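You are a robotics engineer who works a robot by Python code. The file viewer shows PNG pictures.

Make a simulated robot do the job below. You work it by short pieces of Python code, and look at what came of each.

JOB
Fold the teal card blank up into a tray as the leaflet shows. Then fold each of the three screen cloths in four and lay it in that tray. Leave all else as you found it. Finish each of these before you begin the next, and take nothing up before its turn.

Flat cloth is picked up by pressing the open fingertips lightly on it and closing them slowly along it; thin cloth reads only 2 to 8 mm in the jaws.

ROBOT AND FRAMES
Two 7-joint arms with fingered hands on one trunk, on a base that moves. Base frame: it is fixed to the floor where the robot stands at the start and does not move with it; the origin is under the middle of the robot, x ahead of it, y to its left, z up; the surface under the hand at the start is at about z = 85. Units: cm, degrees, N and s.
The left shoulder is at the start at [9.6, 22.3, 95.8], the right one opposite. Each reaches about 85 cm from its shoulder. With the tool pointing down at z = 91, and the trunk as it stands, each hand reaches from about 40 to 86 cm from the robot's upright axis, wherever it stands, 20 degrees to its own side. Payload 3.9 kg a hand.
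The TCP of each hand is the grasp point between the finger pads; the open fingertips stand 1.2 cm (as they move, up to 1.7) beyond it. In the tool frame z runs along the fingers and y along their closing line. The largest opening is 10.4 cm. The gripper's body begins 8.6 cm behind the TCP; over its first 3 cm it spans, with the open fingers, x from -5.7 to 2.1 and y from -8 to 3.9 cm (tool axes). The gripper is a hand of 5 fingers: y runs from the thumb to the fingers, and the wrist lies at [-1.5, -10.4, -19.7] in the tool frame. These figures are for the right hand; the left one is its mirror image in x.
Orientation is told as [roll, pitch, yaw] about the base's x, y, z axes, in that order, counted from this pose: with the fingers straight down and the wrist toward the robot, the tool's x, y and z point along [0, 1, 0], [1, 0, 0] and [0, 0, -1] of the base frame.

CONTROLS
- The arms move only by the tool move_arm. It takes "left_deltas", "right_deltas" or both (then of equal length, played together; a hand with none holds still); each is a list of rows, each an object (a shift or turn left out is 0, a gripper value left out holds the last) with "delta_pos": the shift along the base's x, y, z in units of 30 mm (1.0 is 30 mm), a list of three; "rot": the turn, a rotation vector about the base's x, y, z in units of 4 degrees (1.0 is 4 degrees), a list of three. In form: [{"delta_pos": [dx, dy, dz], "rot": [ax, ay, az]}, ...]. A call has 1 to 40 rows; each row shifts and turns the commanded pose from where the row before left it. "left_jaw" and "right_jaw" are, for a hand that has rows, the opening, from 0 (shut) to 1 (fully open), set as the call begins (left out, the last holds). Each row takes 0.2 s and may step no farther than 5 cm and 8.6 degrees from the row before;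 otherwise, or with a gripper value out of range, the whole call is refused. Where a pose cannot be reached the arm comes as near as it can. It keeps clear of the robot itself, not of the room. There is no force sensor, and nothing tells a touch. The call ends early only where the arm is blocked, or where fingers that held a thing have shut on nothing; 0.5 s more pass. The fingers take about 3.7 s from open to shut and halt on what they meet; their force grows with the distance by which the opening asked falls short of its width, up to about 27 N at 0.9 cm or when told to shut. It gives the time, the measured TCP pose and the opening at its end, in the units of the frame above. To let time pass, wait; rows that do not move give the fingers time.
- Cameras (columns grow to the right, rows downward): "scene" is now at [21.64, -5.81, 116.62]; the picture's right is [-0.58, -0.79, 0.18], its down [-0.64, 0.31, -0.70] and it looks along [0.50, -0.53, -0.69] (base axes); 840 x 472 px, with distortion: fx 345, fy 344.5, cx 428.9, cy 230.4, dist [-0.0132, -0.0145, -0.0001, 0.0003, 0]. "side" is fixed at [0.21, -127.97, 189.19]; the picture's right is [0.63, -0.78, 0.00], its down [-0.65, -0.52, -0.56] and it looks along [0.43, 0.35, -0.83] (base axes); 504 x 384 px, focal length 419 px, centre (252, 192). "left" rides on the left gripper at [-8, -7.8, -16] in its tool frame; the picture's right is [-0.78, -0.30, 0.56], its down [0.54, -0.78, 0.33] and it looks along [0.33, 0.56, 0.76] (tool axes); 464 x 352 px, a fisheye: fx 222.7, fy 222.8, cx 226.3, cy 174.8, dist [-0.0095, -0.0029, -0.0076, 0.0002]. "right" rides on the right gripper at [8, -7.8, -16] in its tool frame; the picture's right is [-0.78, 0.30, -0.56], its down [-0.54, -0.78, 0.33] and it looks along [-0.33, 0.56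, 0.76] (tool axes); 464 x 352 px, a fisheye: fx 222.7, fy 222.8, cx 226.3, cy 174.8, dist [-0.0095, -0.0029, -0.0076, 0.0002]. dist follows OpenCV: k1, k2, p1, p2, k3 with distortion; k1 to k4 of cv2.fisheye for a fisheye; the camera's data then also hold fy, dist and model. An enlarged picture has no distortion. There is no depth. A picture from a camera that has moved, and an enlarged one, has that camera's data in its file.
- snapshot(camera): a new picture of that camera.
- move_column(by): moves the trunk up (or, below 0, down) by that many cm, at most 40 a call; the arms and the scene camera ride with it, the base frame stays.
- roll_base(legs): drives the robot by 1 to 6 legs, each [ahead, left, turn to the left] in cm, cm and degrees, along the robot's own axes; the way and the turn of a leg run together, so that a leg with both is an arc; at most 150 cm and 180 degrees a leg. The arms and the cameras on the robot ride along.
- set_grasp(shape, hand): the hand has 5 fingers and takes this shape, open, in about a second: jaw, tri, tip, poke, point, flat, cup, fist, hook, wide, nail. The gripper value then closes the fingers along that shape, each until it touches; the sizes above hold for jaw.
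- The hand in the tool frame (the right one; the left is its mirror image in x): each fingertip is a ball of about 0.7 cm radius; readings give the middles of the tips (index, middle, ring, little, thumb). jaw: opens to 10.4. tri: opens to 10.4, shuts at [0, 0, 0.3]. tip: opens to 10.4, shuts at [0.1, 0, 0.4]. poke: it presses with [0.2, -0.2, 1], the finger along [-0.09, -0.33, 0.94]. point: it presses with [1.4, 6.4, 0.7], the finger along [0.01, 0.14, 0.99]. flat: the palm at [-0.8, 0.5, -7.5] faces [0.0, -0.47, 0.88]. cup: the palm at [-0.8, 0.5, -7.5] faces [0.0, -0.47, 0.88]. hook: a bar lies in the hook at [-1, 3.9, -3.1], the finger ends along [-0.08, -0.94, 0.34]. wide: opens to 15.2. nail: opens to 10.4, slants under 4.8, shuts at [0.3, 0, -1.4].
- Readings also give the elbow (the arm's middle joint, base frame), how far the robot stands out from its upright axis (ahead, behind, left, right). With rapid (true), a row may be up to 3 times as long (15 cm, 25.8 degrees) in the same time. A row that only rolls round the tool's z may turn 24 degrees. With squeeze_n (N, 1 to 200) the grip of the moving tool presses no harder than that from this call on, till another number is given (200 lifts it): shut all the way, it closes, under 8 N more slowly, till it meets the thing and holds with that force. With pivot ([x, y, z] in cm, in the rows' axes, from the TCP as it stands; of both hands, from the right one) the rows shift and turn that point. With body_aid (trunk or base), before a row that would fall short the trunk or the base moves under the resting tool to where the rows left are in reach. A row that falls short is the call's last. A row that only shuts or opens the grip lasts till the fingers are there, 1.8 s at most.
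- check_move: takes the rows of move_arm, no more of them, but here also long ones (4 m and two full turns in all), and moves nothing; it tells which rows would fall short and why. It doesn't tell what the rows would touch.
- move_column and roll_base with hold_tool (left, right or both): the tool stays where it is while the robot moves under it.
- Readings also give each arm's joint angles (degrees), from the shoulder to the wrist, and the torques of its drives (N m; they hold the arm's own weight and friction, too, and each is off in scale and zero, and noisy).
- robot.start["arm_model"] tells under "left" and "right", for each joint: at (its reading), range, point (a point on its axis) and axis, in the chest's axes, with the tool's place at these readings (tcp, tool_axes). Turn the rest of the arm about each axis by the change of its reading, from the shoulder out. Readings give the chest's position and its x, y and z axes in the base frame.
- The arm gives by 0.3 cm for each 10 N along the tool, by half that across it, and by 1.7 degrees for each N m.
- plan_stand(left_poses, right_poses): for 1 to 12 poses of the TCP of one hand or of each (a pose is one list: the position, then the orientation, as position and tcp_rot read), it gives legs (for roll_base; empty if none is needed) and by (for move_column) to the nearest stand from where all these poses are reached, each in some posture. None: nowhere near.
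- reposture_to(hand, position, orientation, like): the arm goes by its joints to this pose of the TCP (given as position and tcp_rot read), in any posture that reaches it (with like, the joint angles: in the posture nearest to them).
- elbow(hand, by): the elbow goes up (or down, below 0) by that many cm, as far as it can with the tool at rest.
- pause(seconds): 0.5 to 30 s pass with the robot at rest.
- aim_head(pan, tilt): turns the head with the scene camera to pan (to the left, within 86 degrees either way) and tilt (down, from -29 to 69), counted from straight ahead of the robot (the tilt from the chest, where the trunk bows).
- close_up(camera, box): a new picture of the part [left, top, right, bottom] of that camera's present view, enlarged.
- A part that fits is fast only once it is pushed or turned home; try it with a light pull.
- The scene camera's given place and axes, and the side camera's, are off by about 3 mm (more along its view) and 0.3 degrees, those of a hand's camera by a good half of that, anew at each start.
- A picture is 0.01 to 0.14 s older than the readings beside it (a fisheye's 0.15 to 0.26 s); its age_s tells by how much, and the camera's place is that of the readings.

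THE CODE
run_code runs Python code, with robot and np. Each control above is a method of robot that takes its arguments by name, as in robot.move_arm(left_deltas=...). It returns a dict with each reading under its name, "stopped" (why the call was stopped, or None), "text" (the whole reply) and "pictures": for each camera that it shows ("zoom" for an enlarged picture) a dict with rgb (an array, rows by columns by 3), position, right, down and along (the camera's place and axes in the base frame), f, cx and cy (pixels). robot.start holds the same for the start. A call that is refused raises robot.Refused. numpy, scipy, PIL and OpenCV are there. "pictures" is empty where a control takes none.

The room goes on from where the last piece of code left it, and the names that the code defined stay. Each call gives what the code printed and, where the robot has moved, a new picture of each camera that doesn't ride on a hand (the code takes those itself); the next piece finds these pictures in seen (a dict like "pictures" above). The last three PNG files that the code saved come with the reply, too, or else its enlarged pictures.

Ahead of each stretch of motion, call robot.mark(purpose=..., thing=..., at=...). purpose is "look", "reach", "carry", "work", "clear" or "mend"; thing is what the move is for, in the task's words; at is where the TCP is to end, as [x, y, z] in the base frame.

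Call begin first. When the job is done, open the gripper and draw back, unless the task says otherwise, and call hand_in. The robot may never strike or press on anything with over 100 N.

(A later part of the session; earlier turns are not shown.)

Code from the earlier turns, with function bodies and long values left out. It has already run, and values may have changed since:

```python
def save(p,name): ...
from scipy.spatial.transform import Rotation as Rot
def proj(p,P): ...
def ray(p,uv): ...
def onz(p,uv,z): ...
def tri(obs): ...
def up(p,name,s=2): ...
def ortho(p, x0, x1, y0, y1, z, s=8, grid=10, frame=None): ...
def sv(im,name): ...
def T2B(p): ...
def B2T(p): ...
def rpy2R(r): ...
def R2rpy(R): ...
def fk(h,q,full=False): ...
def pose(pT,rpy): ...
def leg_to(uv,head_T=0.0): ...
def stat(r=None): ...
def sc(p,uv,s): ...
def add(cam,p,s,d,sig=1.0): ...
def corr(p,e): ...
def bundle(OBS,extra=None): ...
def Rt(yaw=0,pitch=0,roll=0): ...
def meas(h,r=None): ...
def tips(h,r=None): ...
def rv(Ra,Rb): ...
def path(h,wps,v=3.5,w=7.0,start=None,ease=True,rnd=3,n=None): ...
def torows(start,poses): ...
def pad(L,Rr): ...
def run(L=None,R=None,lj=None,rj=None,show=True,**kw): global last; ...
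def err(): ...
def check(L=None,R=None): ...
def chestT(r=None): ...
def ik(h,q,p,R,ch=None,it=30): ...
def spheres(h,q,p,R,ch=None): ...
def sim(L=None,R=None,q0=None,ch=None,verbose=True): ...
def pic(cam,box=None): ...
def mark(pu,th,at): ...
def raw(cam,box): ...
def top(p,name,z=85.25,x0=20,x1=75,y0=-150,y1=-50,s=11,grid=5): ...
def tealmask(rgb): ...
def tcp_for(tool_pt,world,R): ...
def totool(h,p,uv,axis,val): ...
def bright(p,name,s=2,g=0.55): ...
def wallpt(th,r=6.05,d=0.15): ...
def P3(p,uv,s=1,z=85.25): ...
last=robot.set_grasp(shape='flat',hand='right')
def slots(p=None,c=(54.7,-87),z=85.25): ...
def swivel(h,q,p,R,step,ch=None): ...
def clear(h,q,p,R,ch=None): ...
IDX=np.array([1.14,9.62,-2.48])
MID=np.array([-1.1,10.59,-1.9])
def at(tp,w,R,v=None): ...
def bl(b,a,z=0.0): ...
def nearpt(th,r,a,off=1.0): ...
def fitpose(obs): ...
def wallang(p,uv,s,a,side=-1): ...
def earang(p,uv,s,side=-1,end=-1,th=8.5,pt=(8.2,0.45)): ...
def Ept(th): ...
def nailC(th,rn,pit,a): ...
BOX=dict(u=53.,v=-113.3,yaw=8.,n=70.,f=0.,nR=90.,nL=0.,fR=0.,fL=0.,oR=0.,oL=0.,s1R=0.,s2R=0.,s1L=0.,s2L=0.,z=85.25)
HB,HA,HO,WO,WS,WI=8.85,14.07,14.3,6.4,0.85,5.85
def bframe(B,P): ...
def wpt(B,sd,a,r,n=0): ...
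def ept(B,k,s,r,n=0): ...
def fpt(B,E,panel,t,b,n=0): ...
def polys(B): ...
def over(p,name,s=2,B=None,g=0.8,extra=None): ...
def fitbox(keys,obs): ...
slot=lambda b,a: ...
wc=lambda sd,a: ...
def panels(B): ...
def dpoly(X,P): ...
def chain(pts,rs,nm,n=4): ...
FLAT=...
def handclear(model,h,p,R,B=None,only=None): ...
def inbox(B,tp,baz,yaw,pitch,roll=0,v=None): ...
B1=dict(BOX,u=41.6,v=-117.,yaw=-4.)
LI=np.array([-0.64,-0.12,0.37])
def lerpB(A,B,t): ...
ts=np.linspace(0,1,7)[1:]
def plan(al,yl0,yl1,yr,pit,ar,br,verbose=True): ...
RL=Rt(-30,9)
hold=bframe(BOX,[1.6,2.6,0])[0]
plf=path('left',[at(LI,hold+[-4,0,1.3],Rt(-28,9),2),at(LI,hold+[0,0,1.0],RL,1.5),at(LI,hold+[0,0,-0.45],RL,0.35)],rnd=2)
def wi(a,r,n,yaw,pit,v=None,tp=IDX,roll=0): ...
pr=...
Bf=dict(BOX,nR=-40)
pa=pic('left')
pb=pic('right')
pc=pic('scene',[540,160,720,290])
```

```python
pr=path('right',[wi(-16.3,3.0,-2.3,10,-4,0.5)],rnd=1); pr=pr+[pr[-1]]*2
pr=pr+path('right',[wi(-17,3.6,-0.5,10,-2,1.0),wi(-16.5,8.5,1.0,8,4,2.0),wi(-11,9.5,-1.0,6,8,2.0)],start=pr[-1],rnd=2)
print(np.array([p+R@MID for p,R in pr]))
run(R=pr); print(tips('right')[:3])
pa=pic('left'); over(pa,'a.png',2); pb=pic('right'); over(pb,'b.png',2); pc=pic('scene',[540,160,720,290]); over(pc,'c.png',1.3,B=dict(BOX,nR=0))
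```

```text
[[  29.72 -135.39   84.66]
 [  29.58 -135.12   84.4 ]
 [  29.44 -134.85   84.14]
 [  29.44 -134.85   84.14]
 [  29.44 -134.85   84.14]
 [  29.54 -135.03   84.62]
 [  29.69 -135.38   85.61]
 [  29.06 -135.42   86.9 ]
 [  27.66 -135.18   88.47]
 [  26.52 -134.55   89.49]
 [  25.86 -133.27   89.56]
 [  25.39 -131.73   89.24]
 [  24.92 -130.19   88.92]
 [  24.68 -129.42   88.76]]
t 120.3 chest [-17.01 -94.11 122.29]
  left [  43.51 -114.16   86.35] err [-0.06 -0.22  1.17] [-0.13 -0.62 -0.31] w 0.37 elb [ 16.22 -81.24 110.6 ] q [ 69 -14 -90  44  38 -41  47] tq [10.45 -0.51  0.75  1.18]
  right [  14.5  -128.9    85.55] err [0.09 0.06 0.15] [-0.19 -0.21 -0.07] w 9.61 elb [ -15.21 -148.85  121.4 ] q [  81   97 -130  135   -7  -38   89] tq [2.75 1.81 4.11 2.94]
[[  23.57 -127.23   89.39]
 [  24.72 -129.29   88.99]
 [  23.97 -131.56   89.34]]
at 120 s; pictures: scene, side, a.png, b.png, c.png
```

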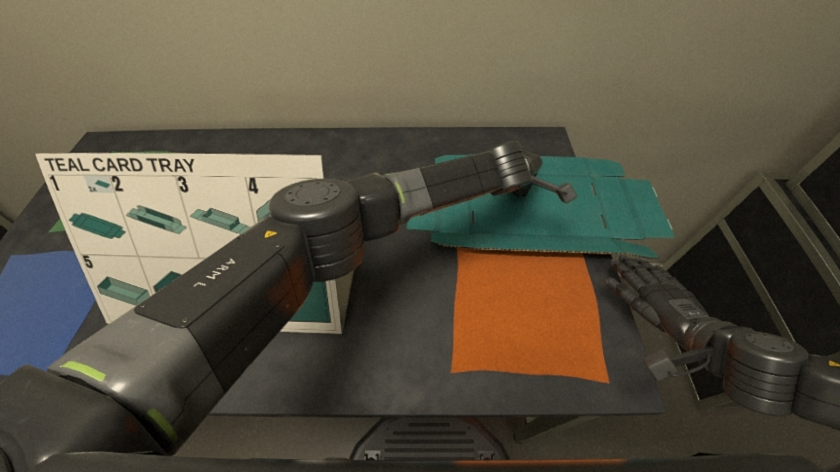

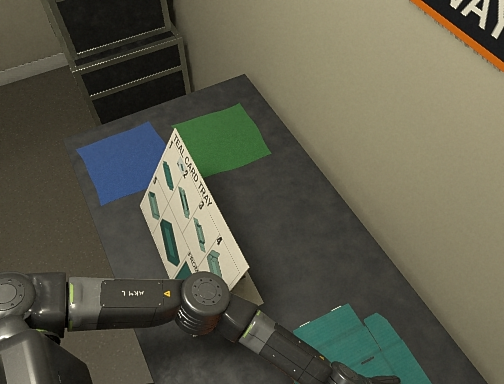

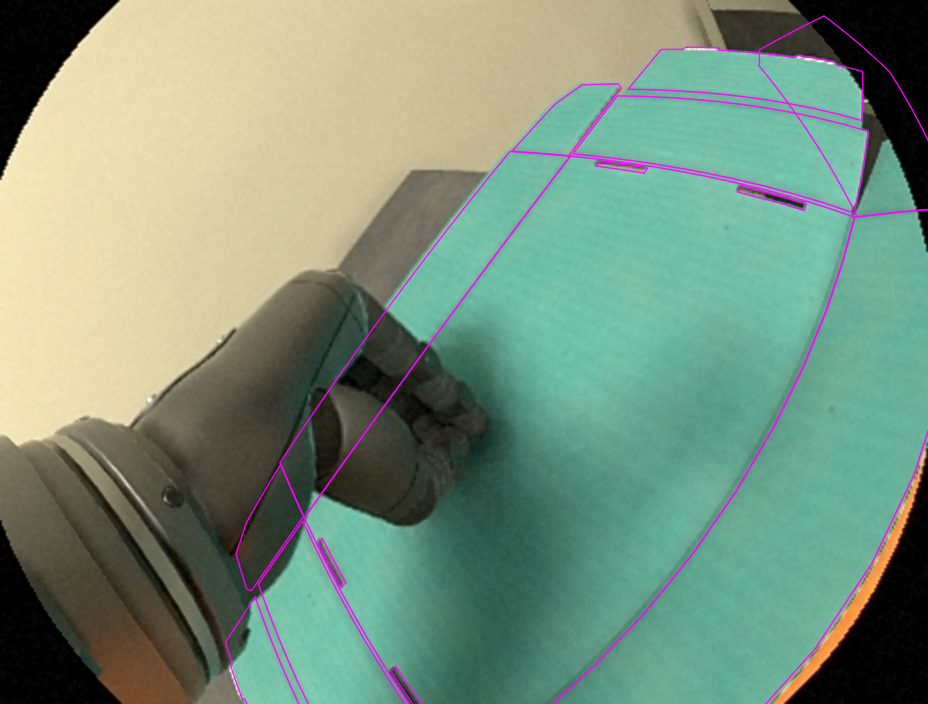

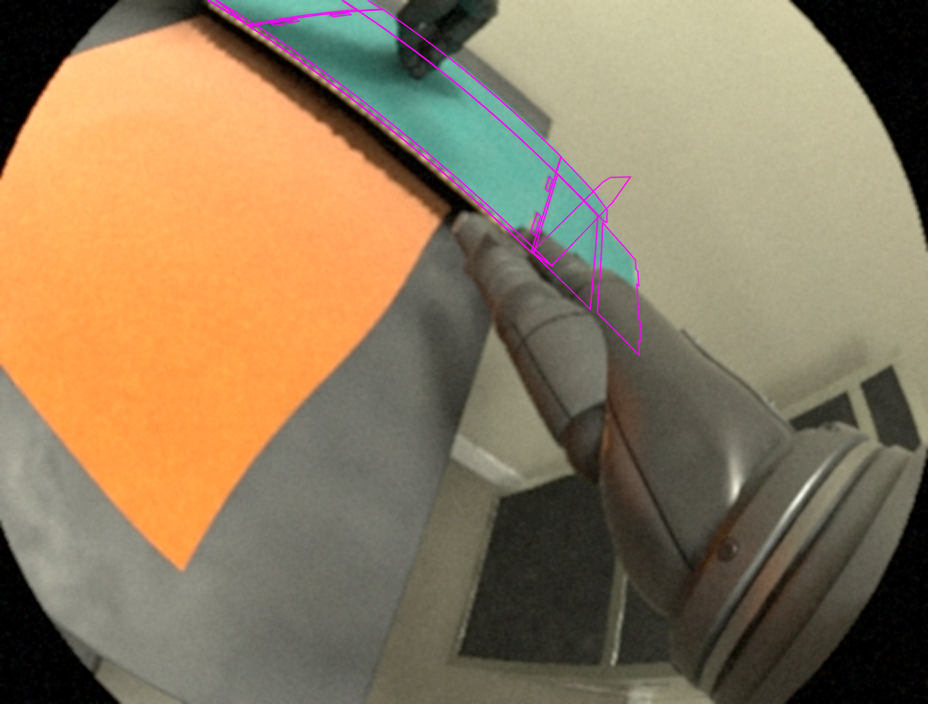

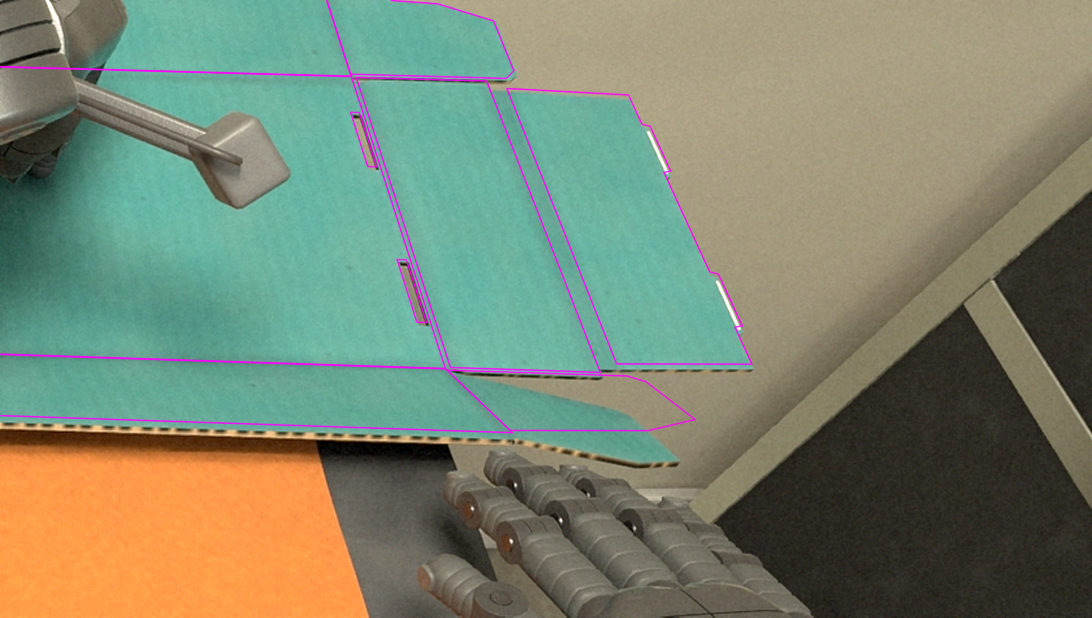

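```python
BOX.update(nR=-10,n=28)
def nC(th,r,pit,a,yaw=5,v=0.6):
    d=np.radians(th-(28-pit)); B=dict(BOX,n=th)
    return at(MID,wpt(B,'n',a,r,-0.3-max(0.6,0.7*np.sin(d)+0.65*np.cos(d))),Rt(BOX['yaw']+yaw,pit),v)
A_=-7.0
pr=path('right',[inbox(BOX,MID,[-16.3,A_,1.4],5,8,v=1.8),nC(30,4.7,8,A_,v=1.0)]+[nC(th,4.6,8,A_) for th in(45,60,75,90,102)],rnd=2)
print([handclear(FLAT,'right',*x,only=['n']) for x in pr[:9]]); print(np.array([p+R@MID for p,R in pr])[::2]); sim(R=pr)
mark('work','near long wall of the blank',nC(155,4.6,8,A_)[0])
run(R=pr); print(tips('right')[:3])
Bf=dict(BOX,n=100)
pa=pic('left'); over(pa,'a.png',2,B=Bf); pb=pic('right'); over(pb,'b.png',2,B=Bf); pc=pic('scene',[400,120,700,290]); over(pc,'c.png',1.3,B=Bf)
```

```text
[{'n': (1.51, 'mid0.0')}, {'n': (1.48, 'mid0.0')}, {'n': (1.6, 'mid0.0')}, {'n': (1.74, 'mid0.0')}, {'n': (1.42, 'mid0.0')}, {'n': (0.87, 'mid0.0')}, {'n': (0.38, 'ring0.0')}, {'n': (-0.15, 'ring0.0')}, {'n': (-0.61, 'mid0.1')}]
[[  24.71 -128.62   88.48]
 [  24.84 -125.42   87.38]
 [  25.57 -123.33   86.66]
 [  27.42 -123.41   86.74]
 [  28.24 -123.44   87.56]
 [  28.92 -123.47   88.49]
 [  29.8  -123.51   89.23]
 [  30.84 -123.55   89.72]
 [  31.97 -123.6    89.94]]
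18 rows {'right -ikerr': (-0.0, 17, ''), 'right elbowbend': (131.6, 17, ''), 'right limit': (7.3, 3, 4), 'right leaflet': (34.0, 17, 'cam'), 'right wall': (45.4, 17, 'palm'), 'right table': (5.1, 5, 'palm'), 'arms': (7.1, 17, ('cam', 'palm'))}
   right end q [  88   76 -130  132    4  -50   95] elbow [  -3.63 -147.57  120.62]
t 124.4 chest [-16.99 -94.13 122.29]
  left [  43.71 -114.04   86.45] err [ 0.14 -0.1   1.27] [ 0.06 -1.08 -0.24] w 0.26 elb [ 16.18 -81.15 110.6 ] q [ 69 -14 -90  44  37 -41  48] tq [ 7.79 -1.17  0.39  2.76]
  right [  21.85 -123.01   86.64] err [-0.15 -0.04  0.02] [ 0.08  0.4  -0.72] w 9.61 elb [  -4.39 -147.72  119.4 ] q [  78   78 -118  132    6  -52   91] tq [10.66  1.13  7.77  2.7 ]
[[  31.   -121.62   90.39]
 [  32.13 -123.76   89.94]
 [  31.25 -125.94   90.17]]
at 125 s; pictures: scene, side, a.png, b.png, c.png
```

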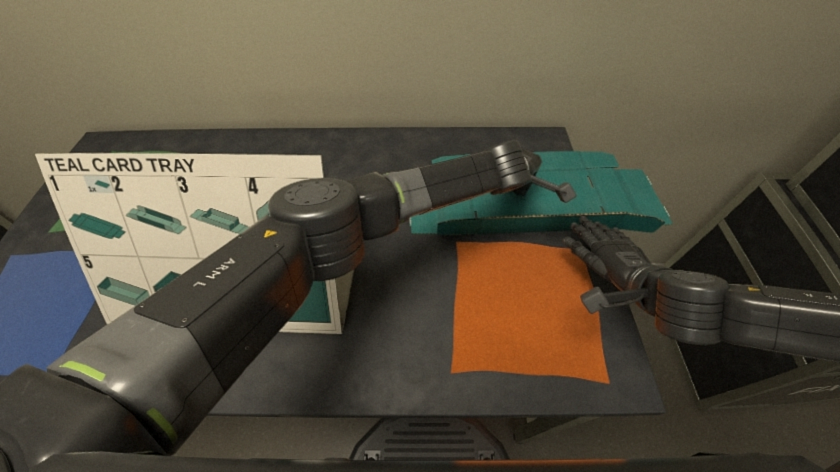

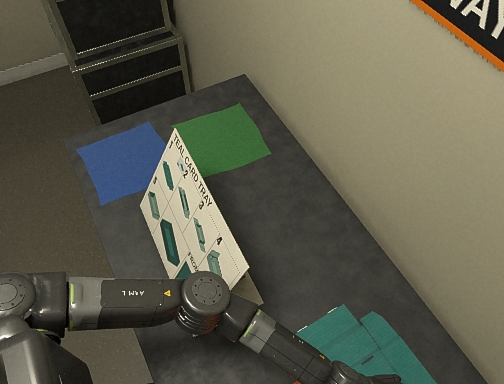

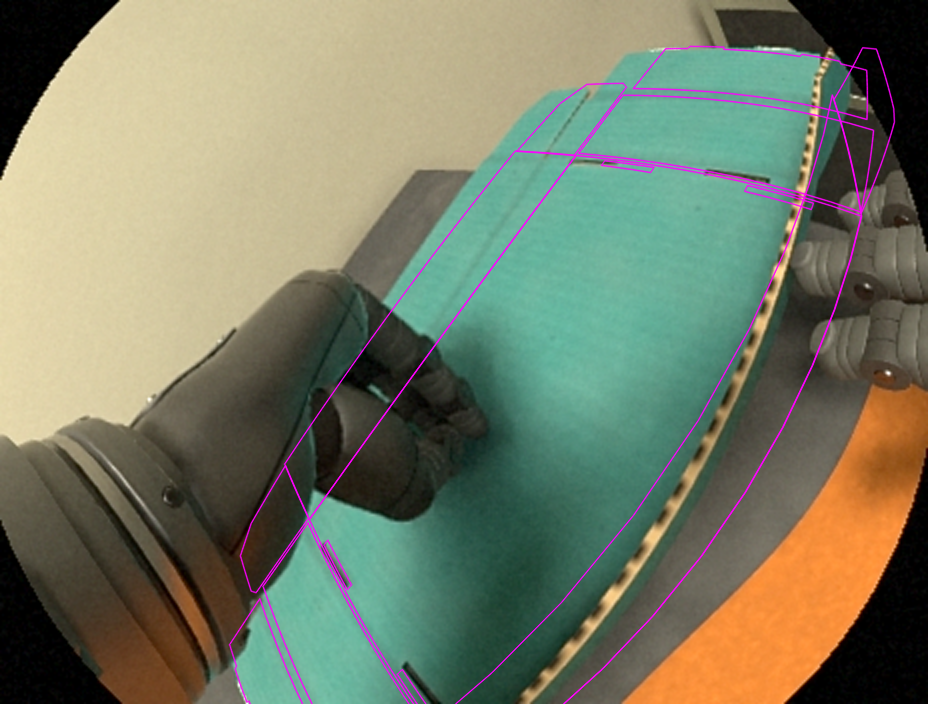

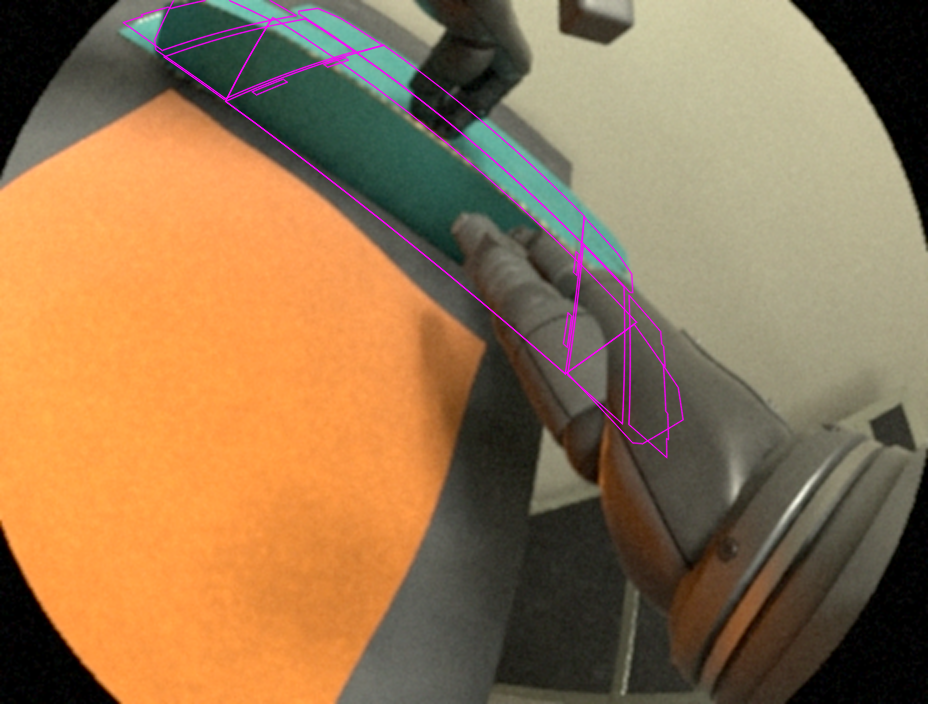

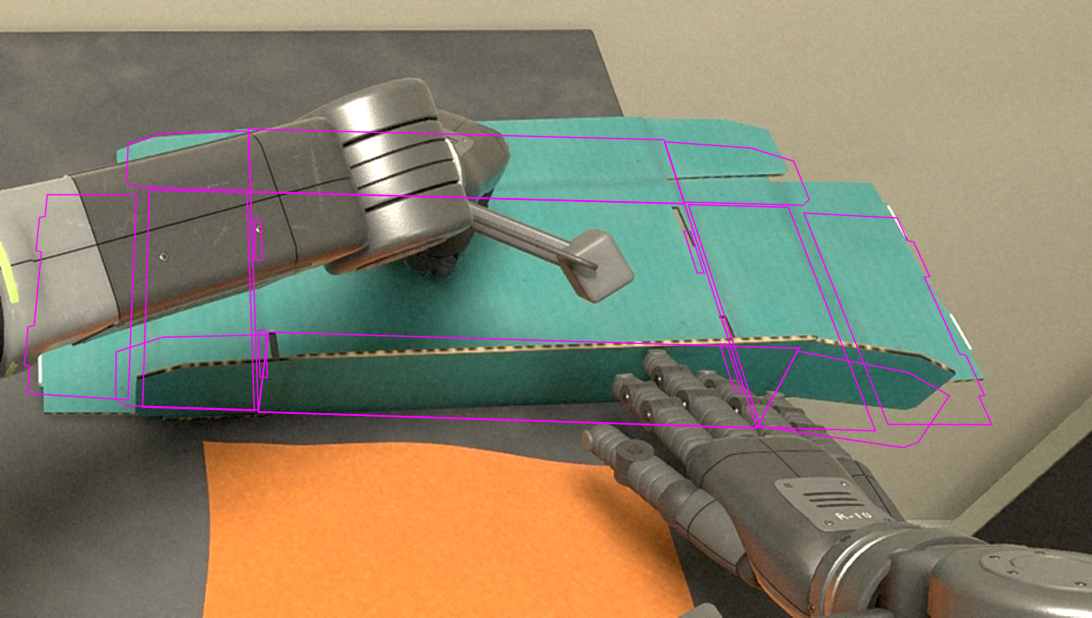

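```python
BOX['n']=85
fitbox(['u','v','yaw','n'],[(slot(1,-1),pa,(595,163),2),(slot(-1,-1),pa,(737,176),2),(lambda B:fpt(B,'R',2,WI,-8.08),pc,(982,379),1.3),(lambda B:fpt(B,'R',2,WI,8.08),pc,(873,183),1.3),(lambda B:fpt(B,'L',2,WI,-8.08),pc,(44,412),1.3),(lambda B:wpt(B,'f',-HA,6.05),pc,(641,117),1.3),(wc('n',1),pc,(272,360),1.3),(wc('n',-1),pc,(817,339),1.3)])
def toB(P): return Rot.from_euler('z',-BOX['yaw'],degrees=True).apply(np.atleast_2d(P)-[BOX['u'],BOX['v'],BOX['z']])
print(toB(tips('right')[1]),toB(tips('left')[0]))
pr=path('right',[nC(th,r,8,a,v=0.7) for th,r,a in((92,4.6,-4),(100,4.7,-1),(113,4.8,0.5),(128,4.8,1))],rnd=2)
print(np.array([p+R@MID for p,R in pr])); sim(R=pr)
run(R=pr); print(tips('right')[:3])
Bf=dict(BOX,n=122)
pa=pic('left'); over(pa,'a.png',2,B=Bf); pc=pic('scene',[400,120,700,290]); over(pc,'c.png',1.3,B=Bf)
```

```text
{'u': 42.5, 'v': -117.1, 'yaw': 2.1, 'n': 84.7} res [0.15 0.31 0.03 0.14 0.3  0.06 0.76 0.24]
[[-10.66  -6.23   4.69]] [[0.51 2.89 1.09]]
[[  32.4  -123.12   89.95]
 [  32.68 -122.14   89.91]
 [  32.89 -121.3    89.91]
 [  33.03 -120.64   89.94]
 [  33.16 -119.99   89.98]
 [  33.29 -119.35   90.02]
 [  33.45 -118.72   90.05]
 [  33.73 -118.14   90.06]
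 [  34.14 -117.62   90.06]
 [  34.56 -117.13   90.03]
 [  35.06 -116.77   89.9 ]
 [  35.63 -116.51   89.69]
 [  35.91 -116.39   89.59]]
13 rows {'right -ikerr': (-0.0, 12, ''), 'right elbowbend': (127.1, 12, ''), 'right limit': (12.6, 0, 4), 'right leaflet': (27.9, 12, 'cam'), 'right wall': (41.4, 12, 'palm'), 'right table': (8.0, 12, 'palm'), 'arms': (2.1, 12, ('cam', 'palm'))}
   right end q [  78   64 -116  127   10  -55   91] elbow [   2.5  -144.76  117.87]
t 128.0 chest [-16.94 -94.03 122.34]
  left [  43.86 -113.91   86.44] err [0.29 0.03 1.26] [ 0.06 -1.08 -0.14] w 0.0 elb [ 16.22 -81.24 110.7 ] q [ 69 -14 -90  44  37 -41  48] tq [ 6.82 -2.22  0.37  3.34]
  right [  25.72 -116.59   86.52] err [ 0.09 -0.02  0.29] [ 0.19 -0.78 -0.67] w 9.61 elb [   2.7  -144.71  117.9 ] q [  78   64 -116  128    9  -56   92] tq [10.35  1.13  5.68  1.8 ]
[[  34.66 -114.48   90.46]
 [  35.92 -116.47   89.96]
 [  35.4  -118.7    90.38]]
at 128 s; pictures: scene, side, a.png, c.png
```

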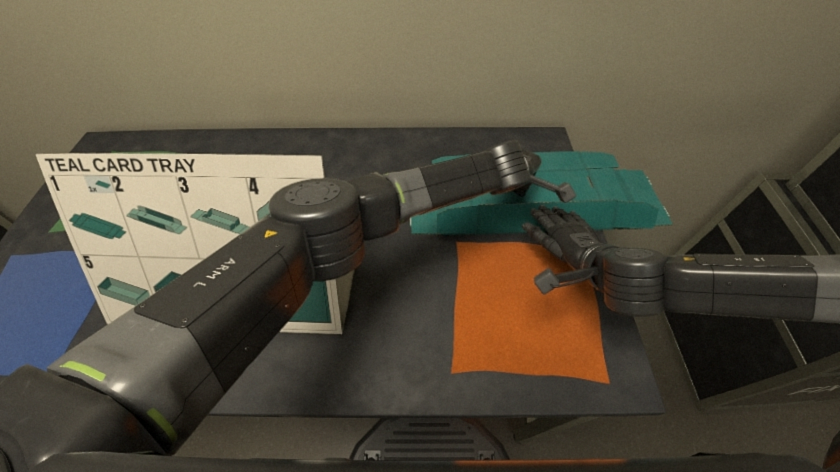

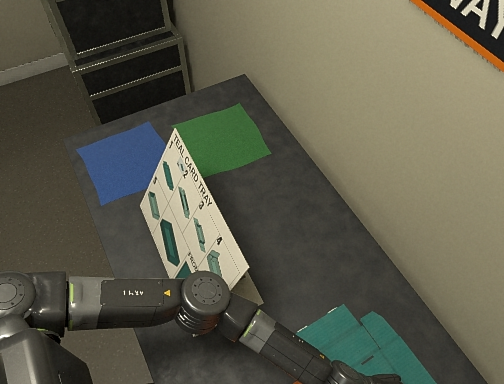

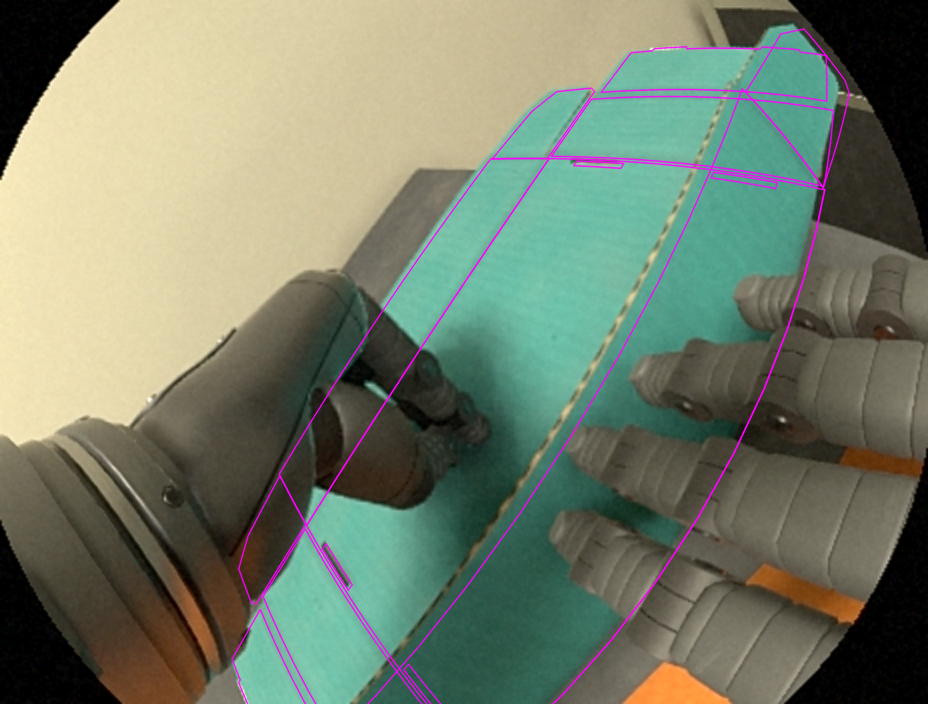

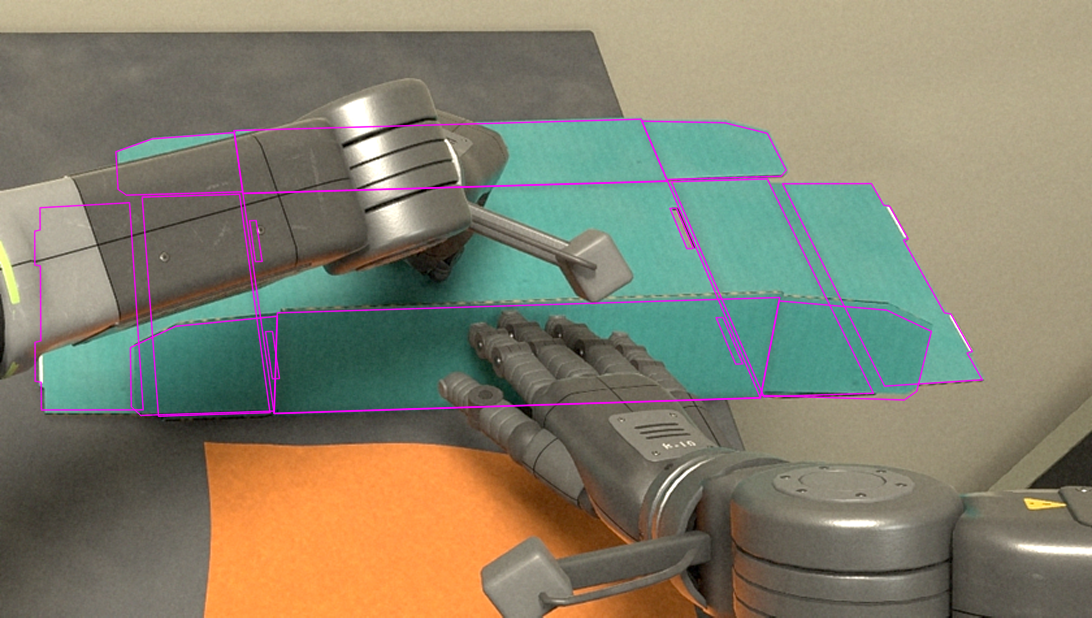

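```python
pr=path('right',[nC(th,r,8,a,v=0.5) for th,r,a in((142,4.8,0.5),(156,4.8,0))],rnd=2); pr+= [pr[-1]]*2; sim(R=pr)
run(R=pr); print(tips('right')[:3])
pa=pic('left'); pc=pic('scene',[400,120,700,290]); over(pa,'a.png',2,B=dict(BOX,n=152))
mark('clear','near long wall of the blank',nC(75,5,8,-5)[0])
pr=path('right',[nC(th,r,8,a,v=1.0) for th,r,a in((135,4.8,0),(112,4.8,0),(92,4.9,-0.5))]+[inbox(BOX,MID,[-13.5,-3,6],5,8,v=1.5)],rnd=2)
run(R=pr)
Bf=dict(BOX,n=85)
pa=pic('left'); over(pa,'b.png',2,B=Bf); pc=pic('scene',[400,120,700,290]); over(pc,'c.png',1.3,B=Bf)
```

```text
9 rows {'right -ikerr': (-0.0, 8, ''), 'right elbowbend': (121.8, 6, ''), 'right limit': (17.3, 0, 4), 'right leaflet': (27.9, 0, 'cam'), 'right wall': (39.6, 6, 'palm'), 'right table': (6.4, 6, 'palm'), 'arms': (2.0, 0, ('cam', 'palm'))}
   right end q [  77   63 -116  122    9  -51   92] elbow [   3.06 -144.33  117.66]
t 130.4 chest [-17.05 -93.98 122.34]
  left [  43.76 -113.94   86.45] err [ 0.18 -0.01  1.27] [-0.03 -1.03 -0.16] w 0.0 elb [ 16.12 -81.28 110.7 ] q [ 69 -14 -90  44  38 -41  47] tq [ 7.1  -1.7   0.53  2.93]
  right [  27.51 -117.21   85.25] err [0.07 0.29 0.58] [ 0.23 -1.79  0.41] w 9.61 elb [   3.03 -144.46  117.4 ] q [  76   63 -115  123    7  -51   92] tq [ 9.61  3.31  4.73 -0.97]
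[[  36.33 -114.93   89.35]
 [  37.97 -116.83   89.36]
 [  37.16 -119.14   89.28]]
t 132.9 chest [-16.9  -94.05 122.26]
  left [  43.85 -113.97   86.42] err [ 0.27 -0.04  1.24] [ 0.02 -0.94 -0.26] w 0.0 elb [ 16.22 -81.24 110.6 ] q [ 69 -14 -90  44  38 -41  48] tq [ 7.2  -1.49  0.39  3.51]
  right [  18.98 -120.77   88.03] err [0.09 0.05 0.14] [ 0.12 -0.19 -0.17] w 9.61 elb [  -5.75 -148.09  119.6 ] q [  77   80 -119  139    4  -52   88] tq [7.   1.73 4.34 2.64]
at 133 s; pictures: scene, side, a.png, b.png, c.png
```

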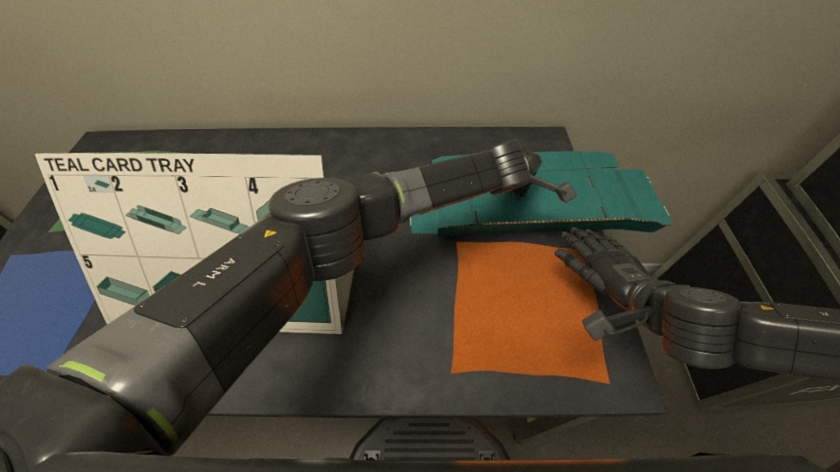

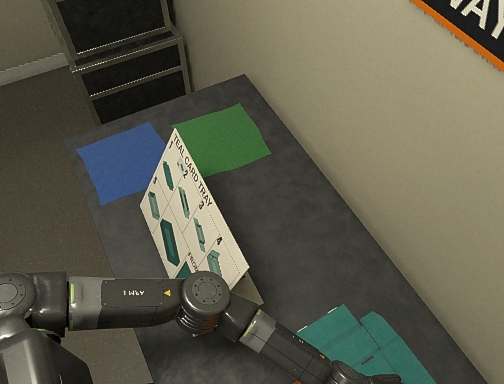

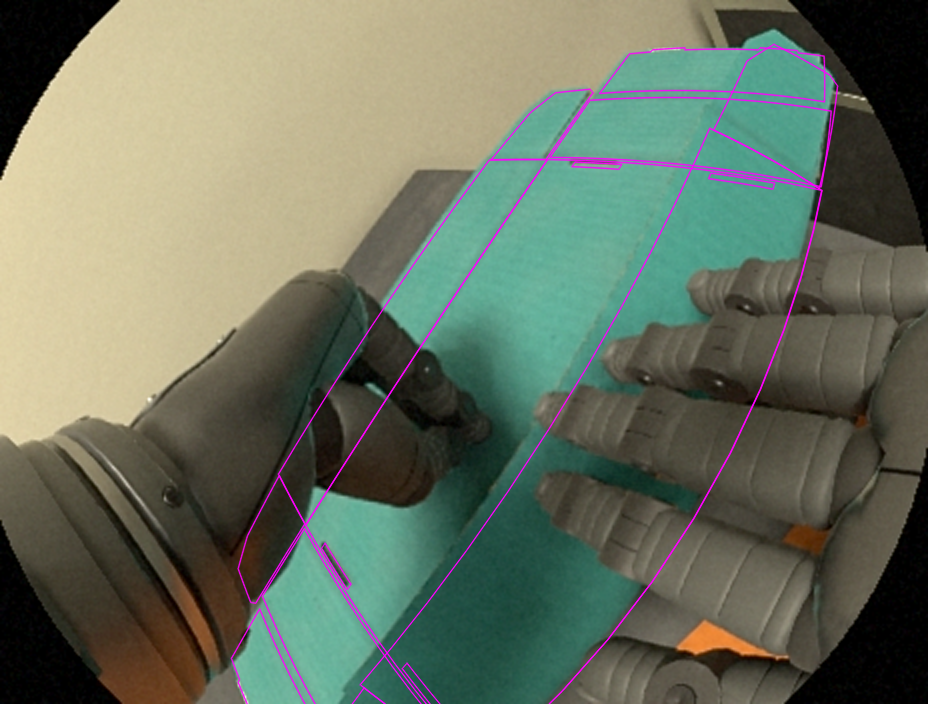

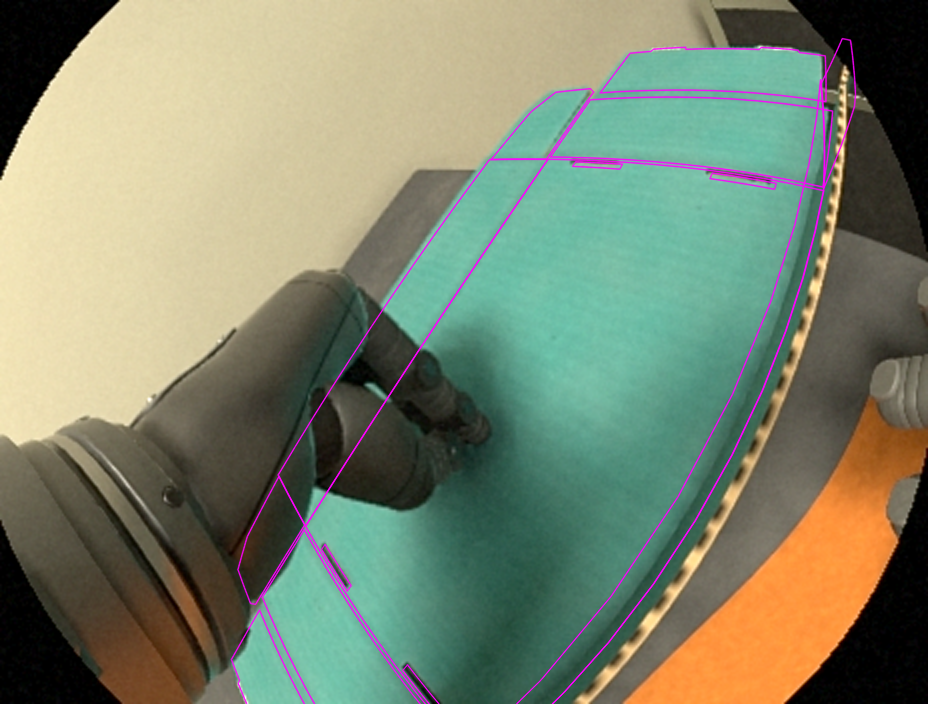

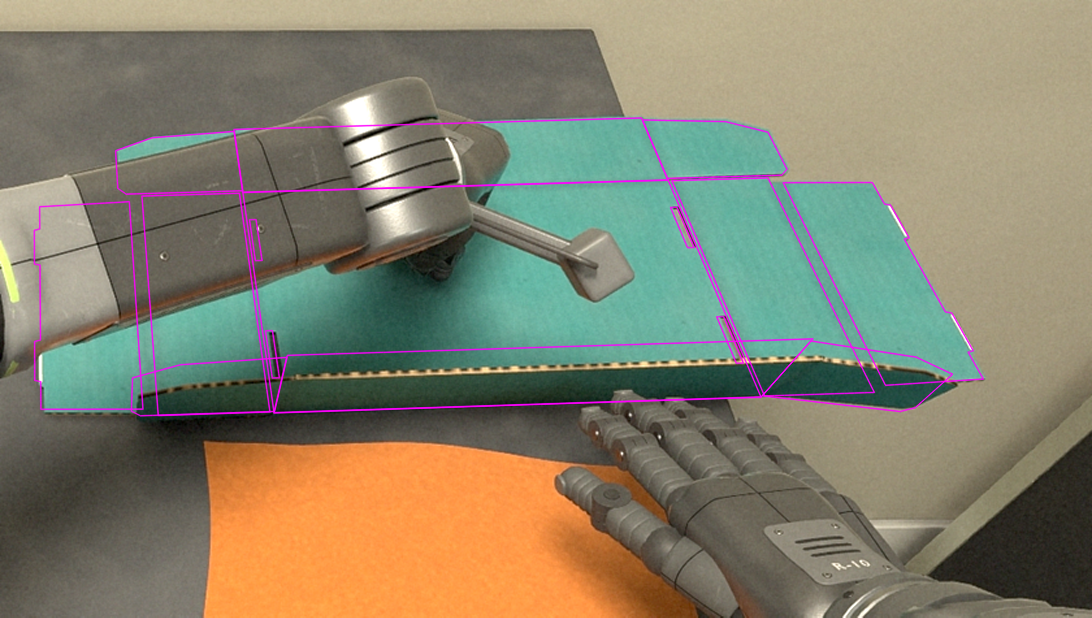

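```python
fitbox(['n'],[(wc('n',1),pc,(293,376),1.3),(wc('n',-1),pc,(822,359),1.3)])
mark('work','near long wall of the blank',nC(172,4.8,2,0)[0])
pr=path('right',[nC(th,r,p_,a,v=0.8) for th,r,p_,a in((80,4.8,8,0.5),(100,4.8,8,1),(120,4.8,8,1),(140,4.8,5,0.5),(157,4.7,0,0),(170,4.6,-3,0))],rnd=2); pr+= [pr[-1]]*2; sim(R=pr)
run(R=pr); print(tips('right')[:3])
pa=pic('left'); pc=pic('scene',[400,120,700,290]); over(pa,'a.png',2,B=dict(BOX,n=155));over(pc,'c.png',1.3,B=dict(BOX,n=155))
```

```text
{'n': 74.4} res [0.2  0.14]
18 rows {'right -ikerr': (-0.0, 17, ''), 'right elbowbend': (119.0, 15, ''), 'right limit': (6.0, 0, 4), 'right leaflet': (27.7, 15, 'cam'), 'right wall': (38.0, 17, 'palm'), 'right table': (7.4, 17, 'palm'), 'arms': (0.8, 15, ('cam', 'palm'))}
   right end q [  86   60 -118  119   33  -50   78] elbow [   4.86 -143.57  119.78]
t 137.0 chest [-17.25 -93.95 122.36]
  left [  43.64 -113.91   86.45] err [0.07 0.03 1.27] [ 0.06 -1.08 -0.14] w 0.0 elb [ 16.07 -81.41 110.7 ] q [ 69 -14 -90  44  38 -41  47] tq [ 7.88 -1.86  1.06  2.9 ]
  right [  27.2  -117.17   86.34] err [-0.15  0.38  0.75] [ 0.28 -2.89  0.71] w 9.61 elb [   4.77 -143.71  120.  ] q [  86   60 -119  121   29  -51   81] tq [10.62  2.01  4.31 -3.94]
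[[  36.57 -114.76   88.82]
 [  38.02 -116.61   88.5 ]
 [  37.4  -118.97   88.72]]
at 137 s; pictures: scene, side, a.png, c.png
```

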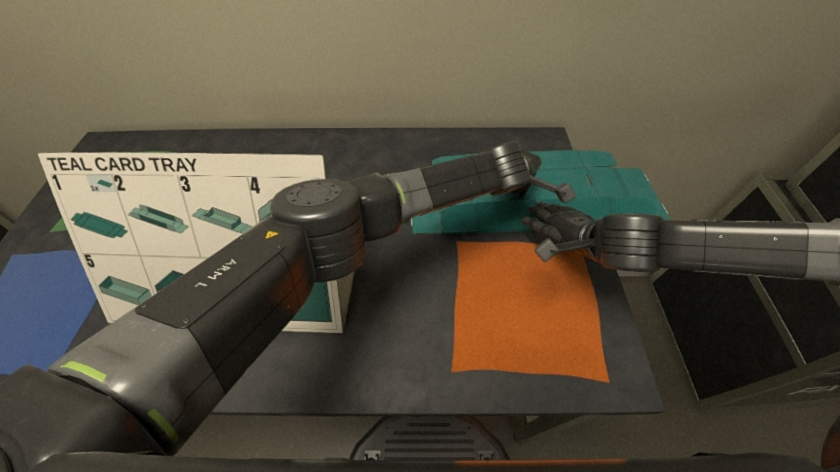

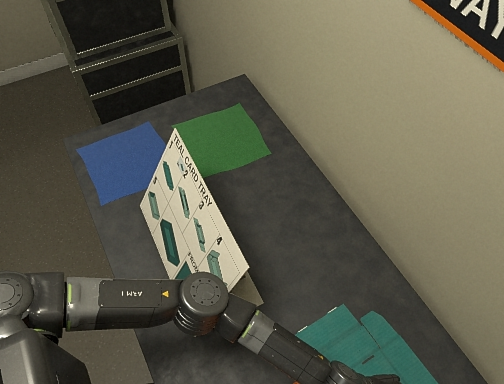

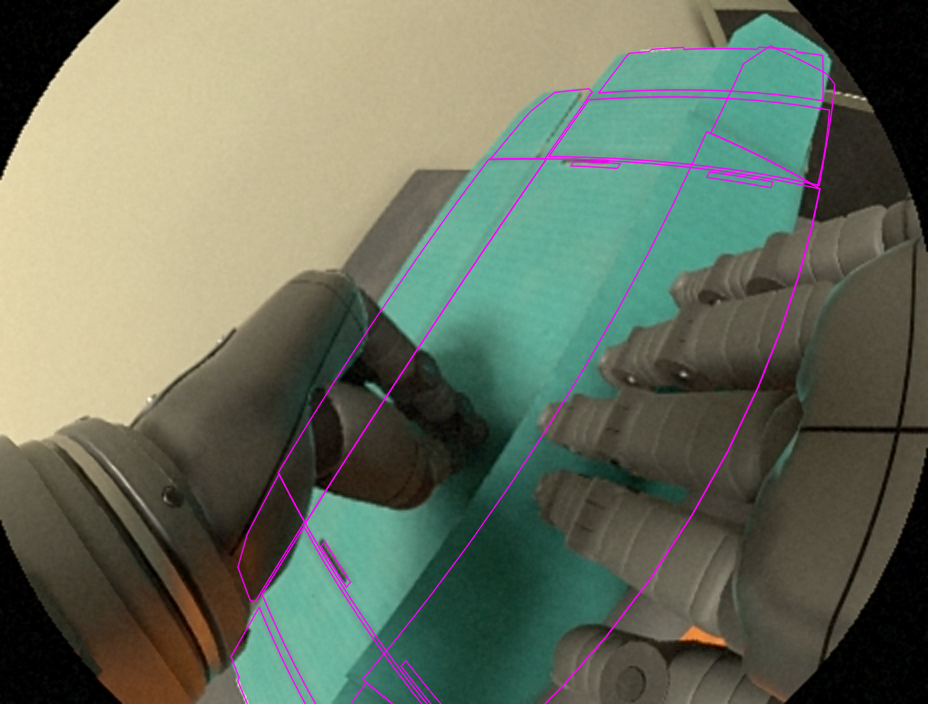

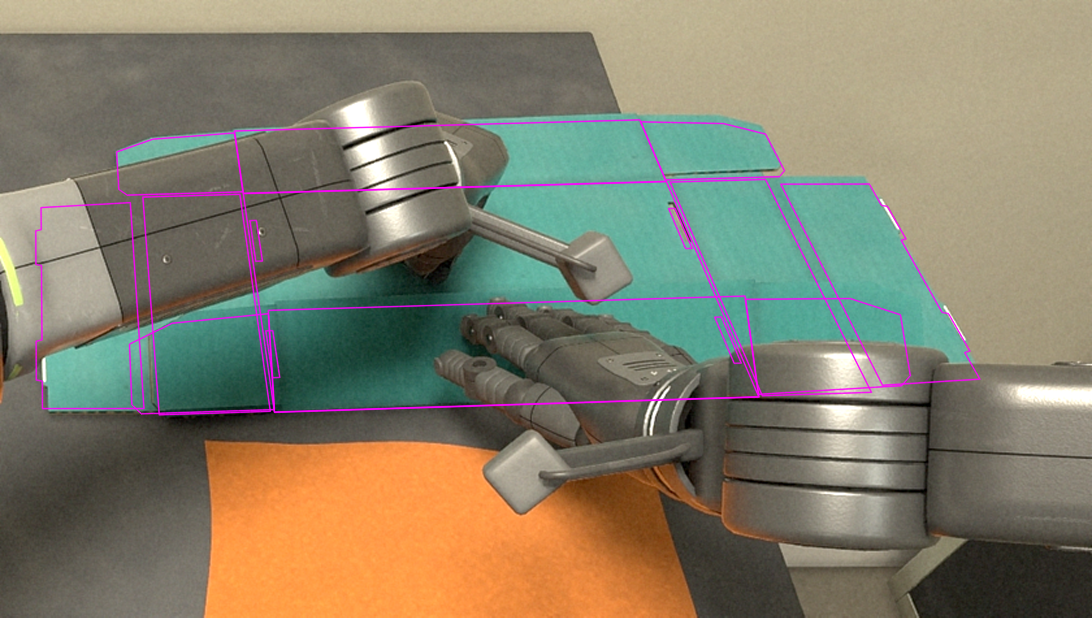

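```python
mark('clear','near long wall of the blank',tcp_for(MID,bframe(BOX,[-13.5,-6,8])[0],Rt(7,4)))
pr=path('right',[nC(th,r,p_,a,v=1.0) for th,r,p_,a in((140,4.8,6,0),(115,4.8,8,0),(95,4.9,8,-0.5))]+[inbox(BOX,MID,[-12.3,-5,7],5,5,v=1.5)],rnd=2)
run(R=pr)
Bf=dict(BOX,n=85)
pa=pic('left'); over(pa,'a.png',2,B=Bf); pb=pic('right'); over(pb,'b.png',2,B=Bf); pc=pic('scene',[400,120,700,290]); over(pc,'c.png',1.3,B=Bf)
```

```text
t 139.8 chest [-16.89 -94.07 122.36]
  left [  43.82 -113.99   86.37] err [ 0.25 -0.06  1.19] [ 0.02 -0.94 -0.26] w 0.12 elb [ 16.12 -81.28 110.7 ] q [ 69 -14 -90  44  38 -41  47] tq [ 7.86 -1.54  0.52  2.8 ]
  right [  20.16 -122.76   89.51] err [0.15 0.03 0.08] [ 0.12 -0.19 -0.18] w 9.61 elb [  -7.34 -148.44  120.7 ] q [  82   83 -117  137   17  -49   78] tq [6.76 1.68 4.82 2.68]
at 140 s; pictures: scene, side, a.png, b.png, c.png
```

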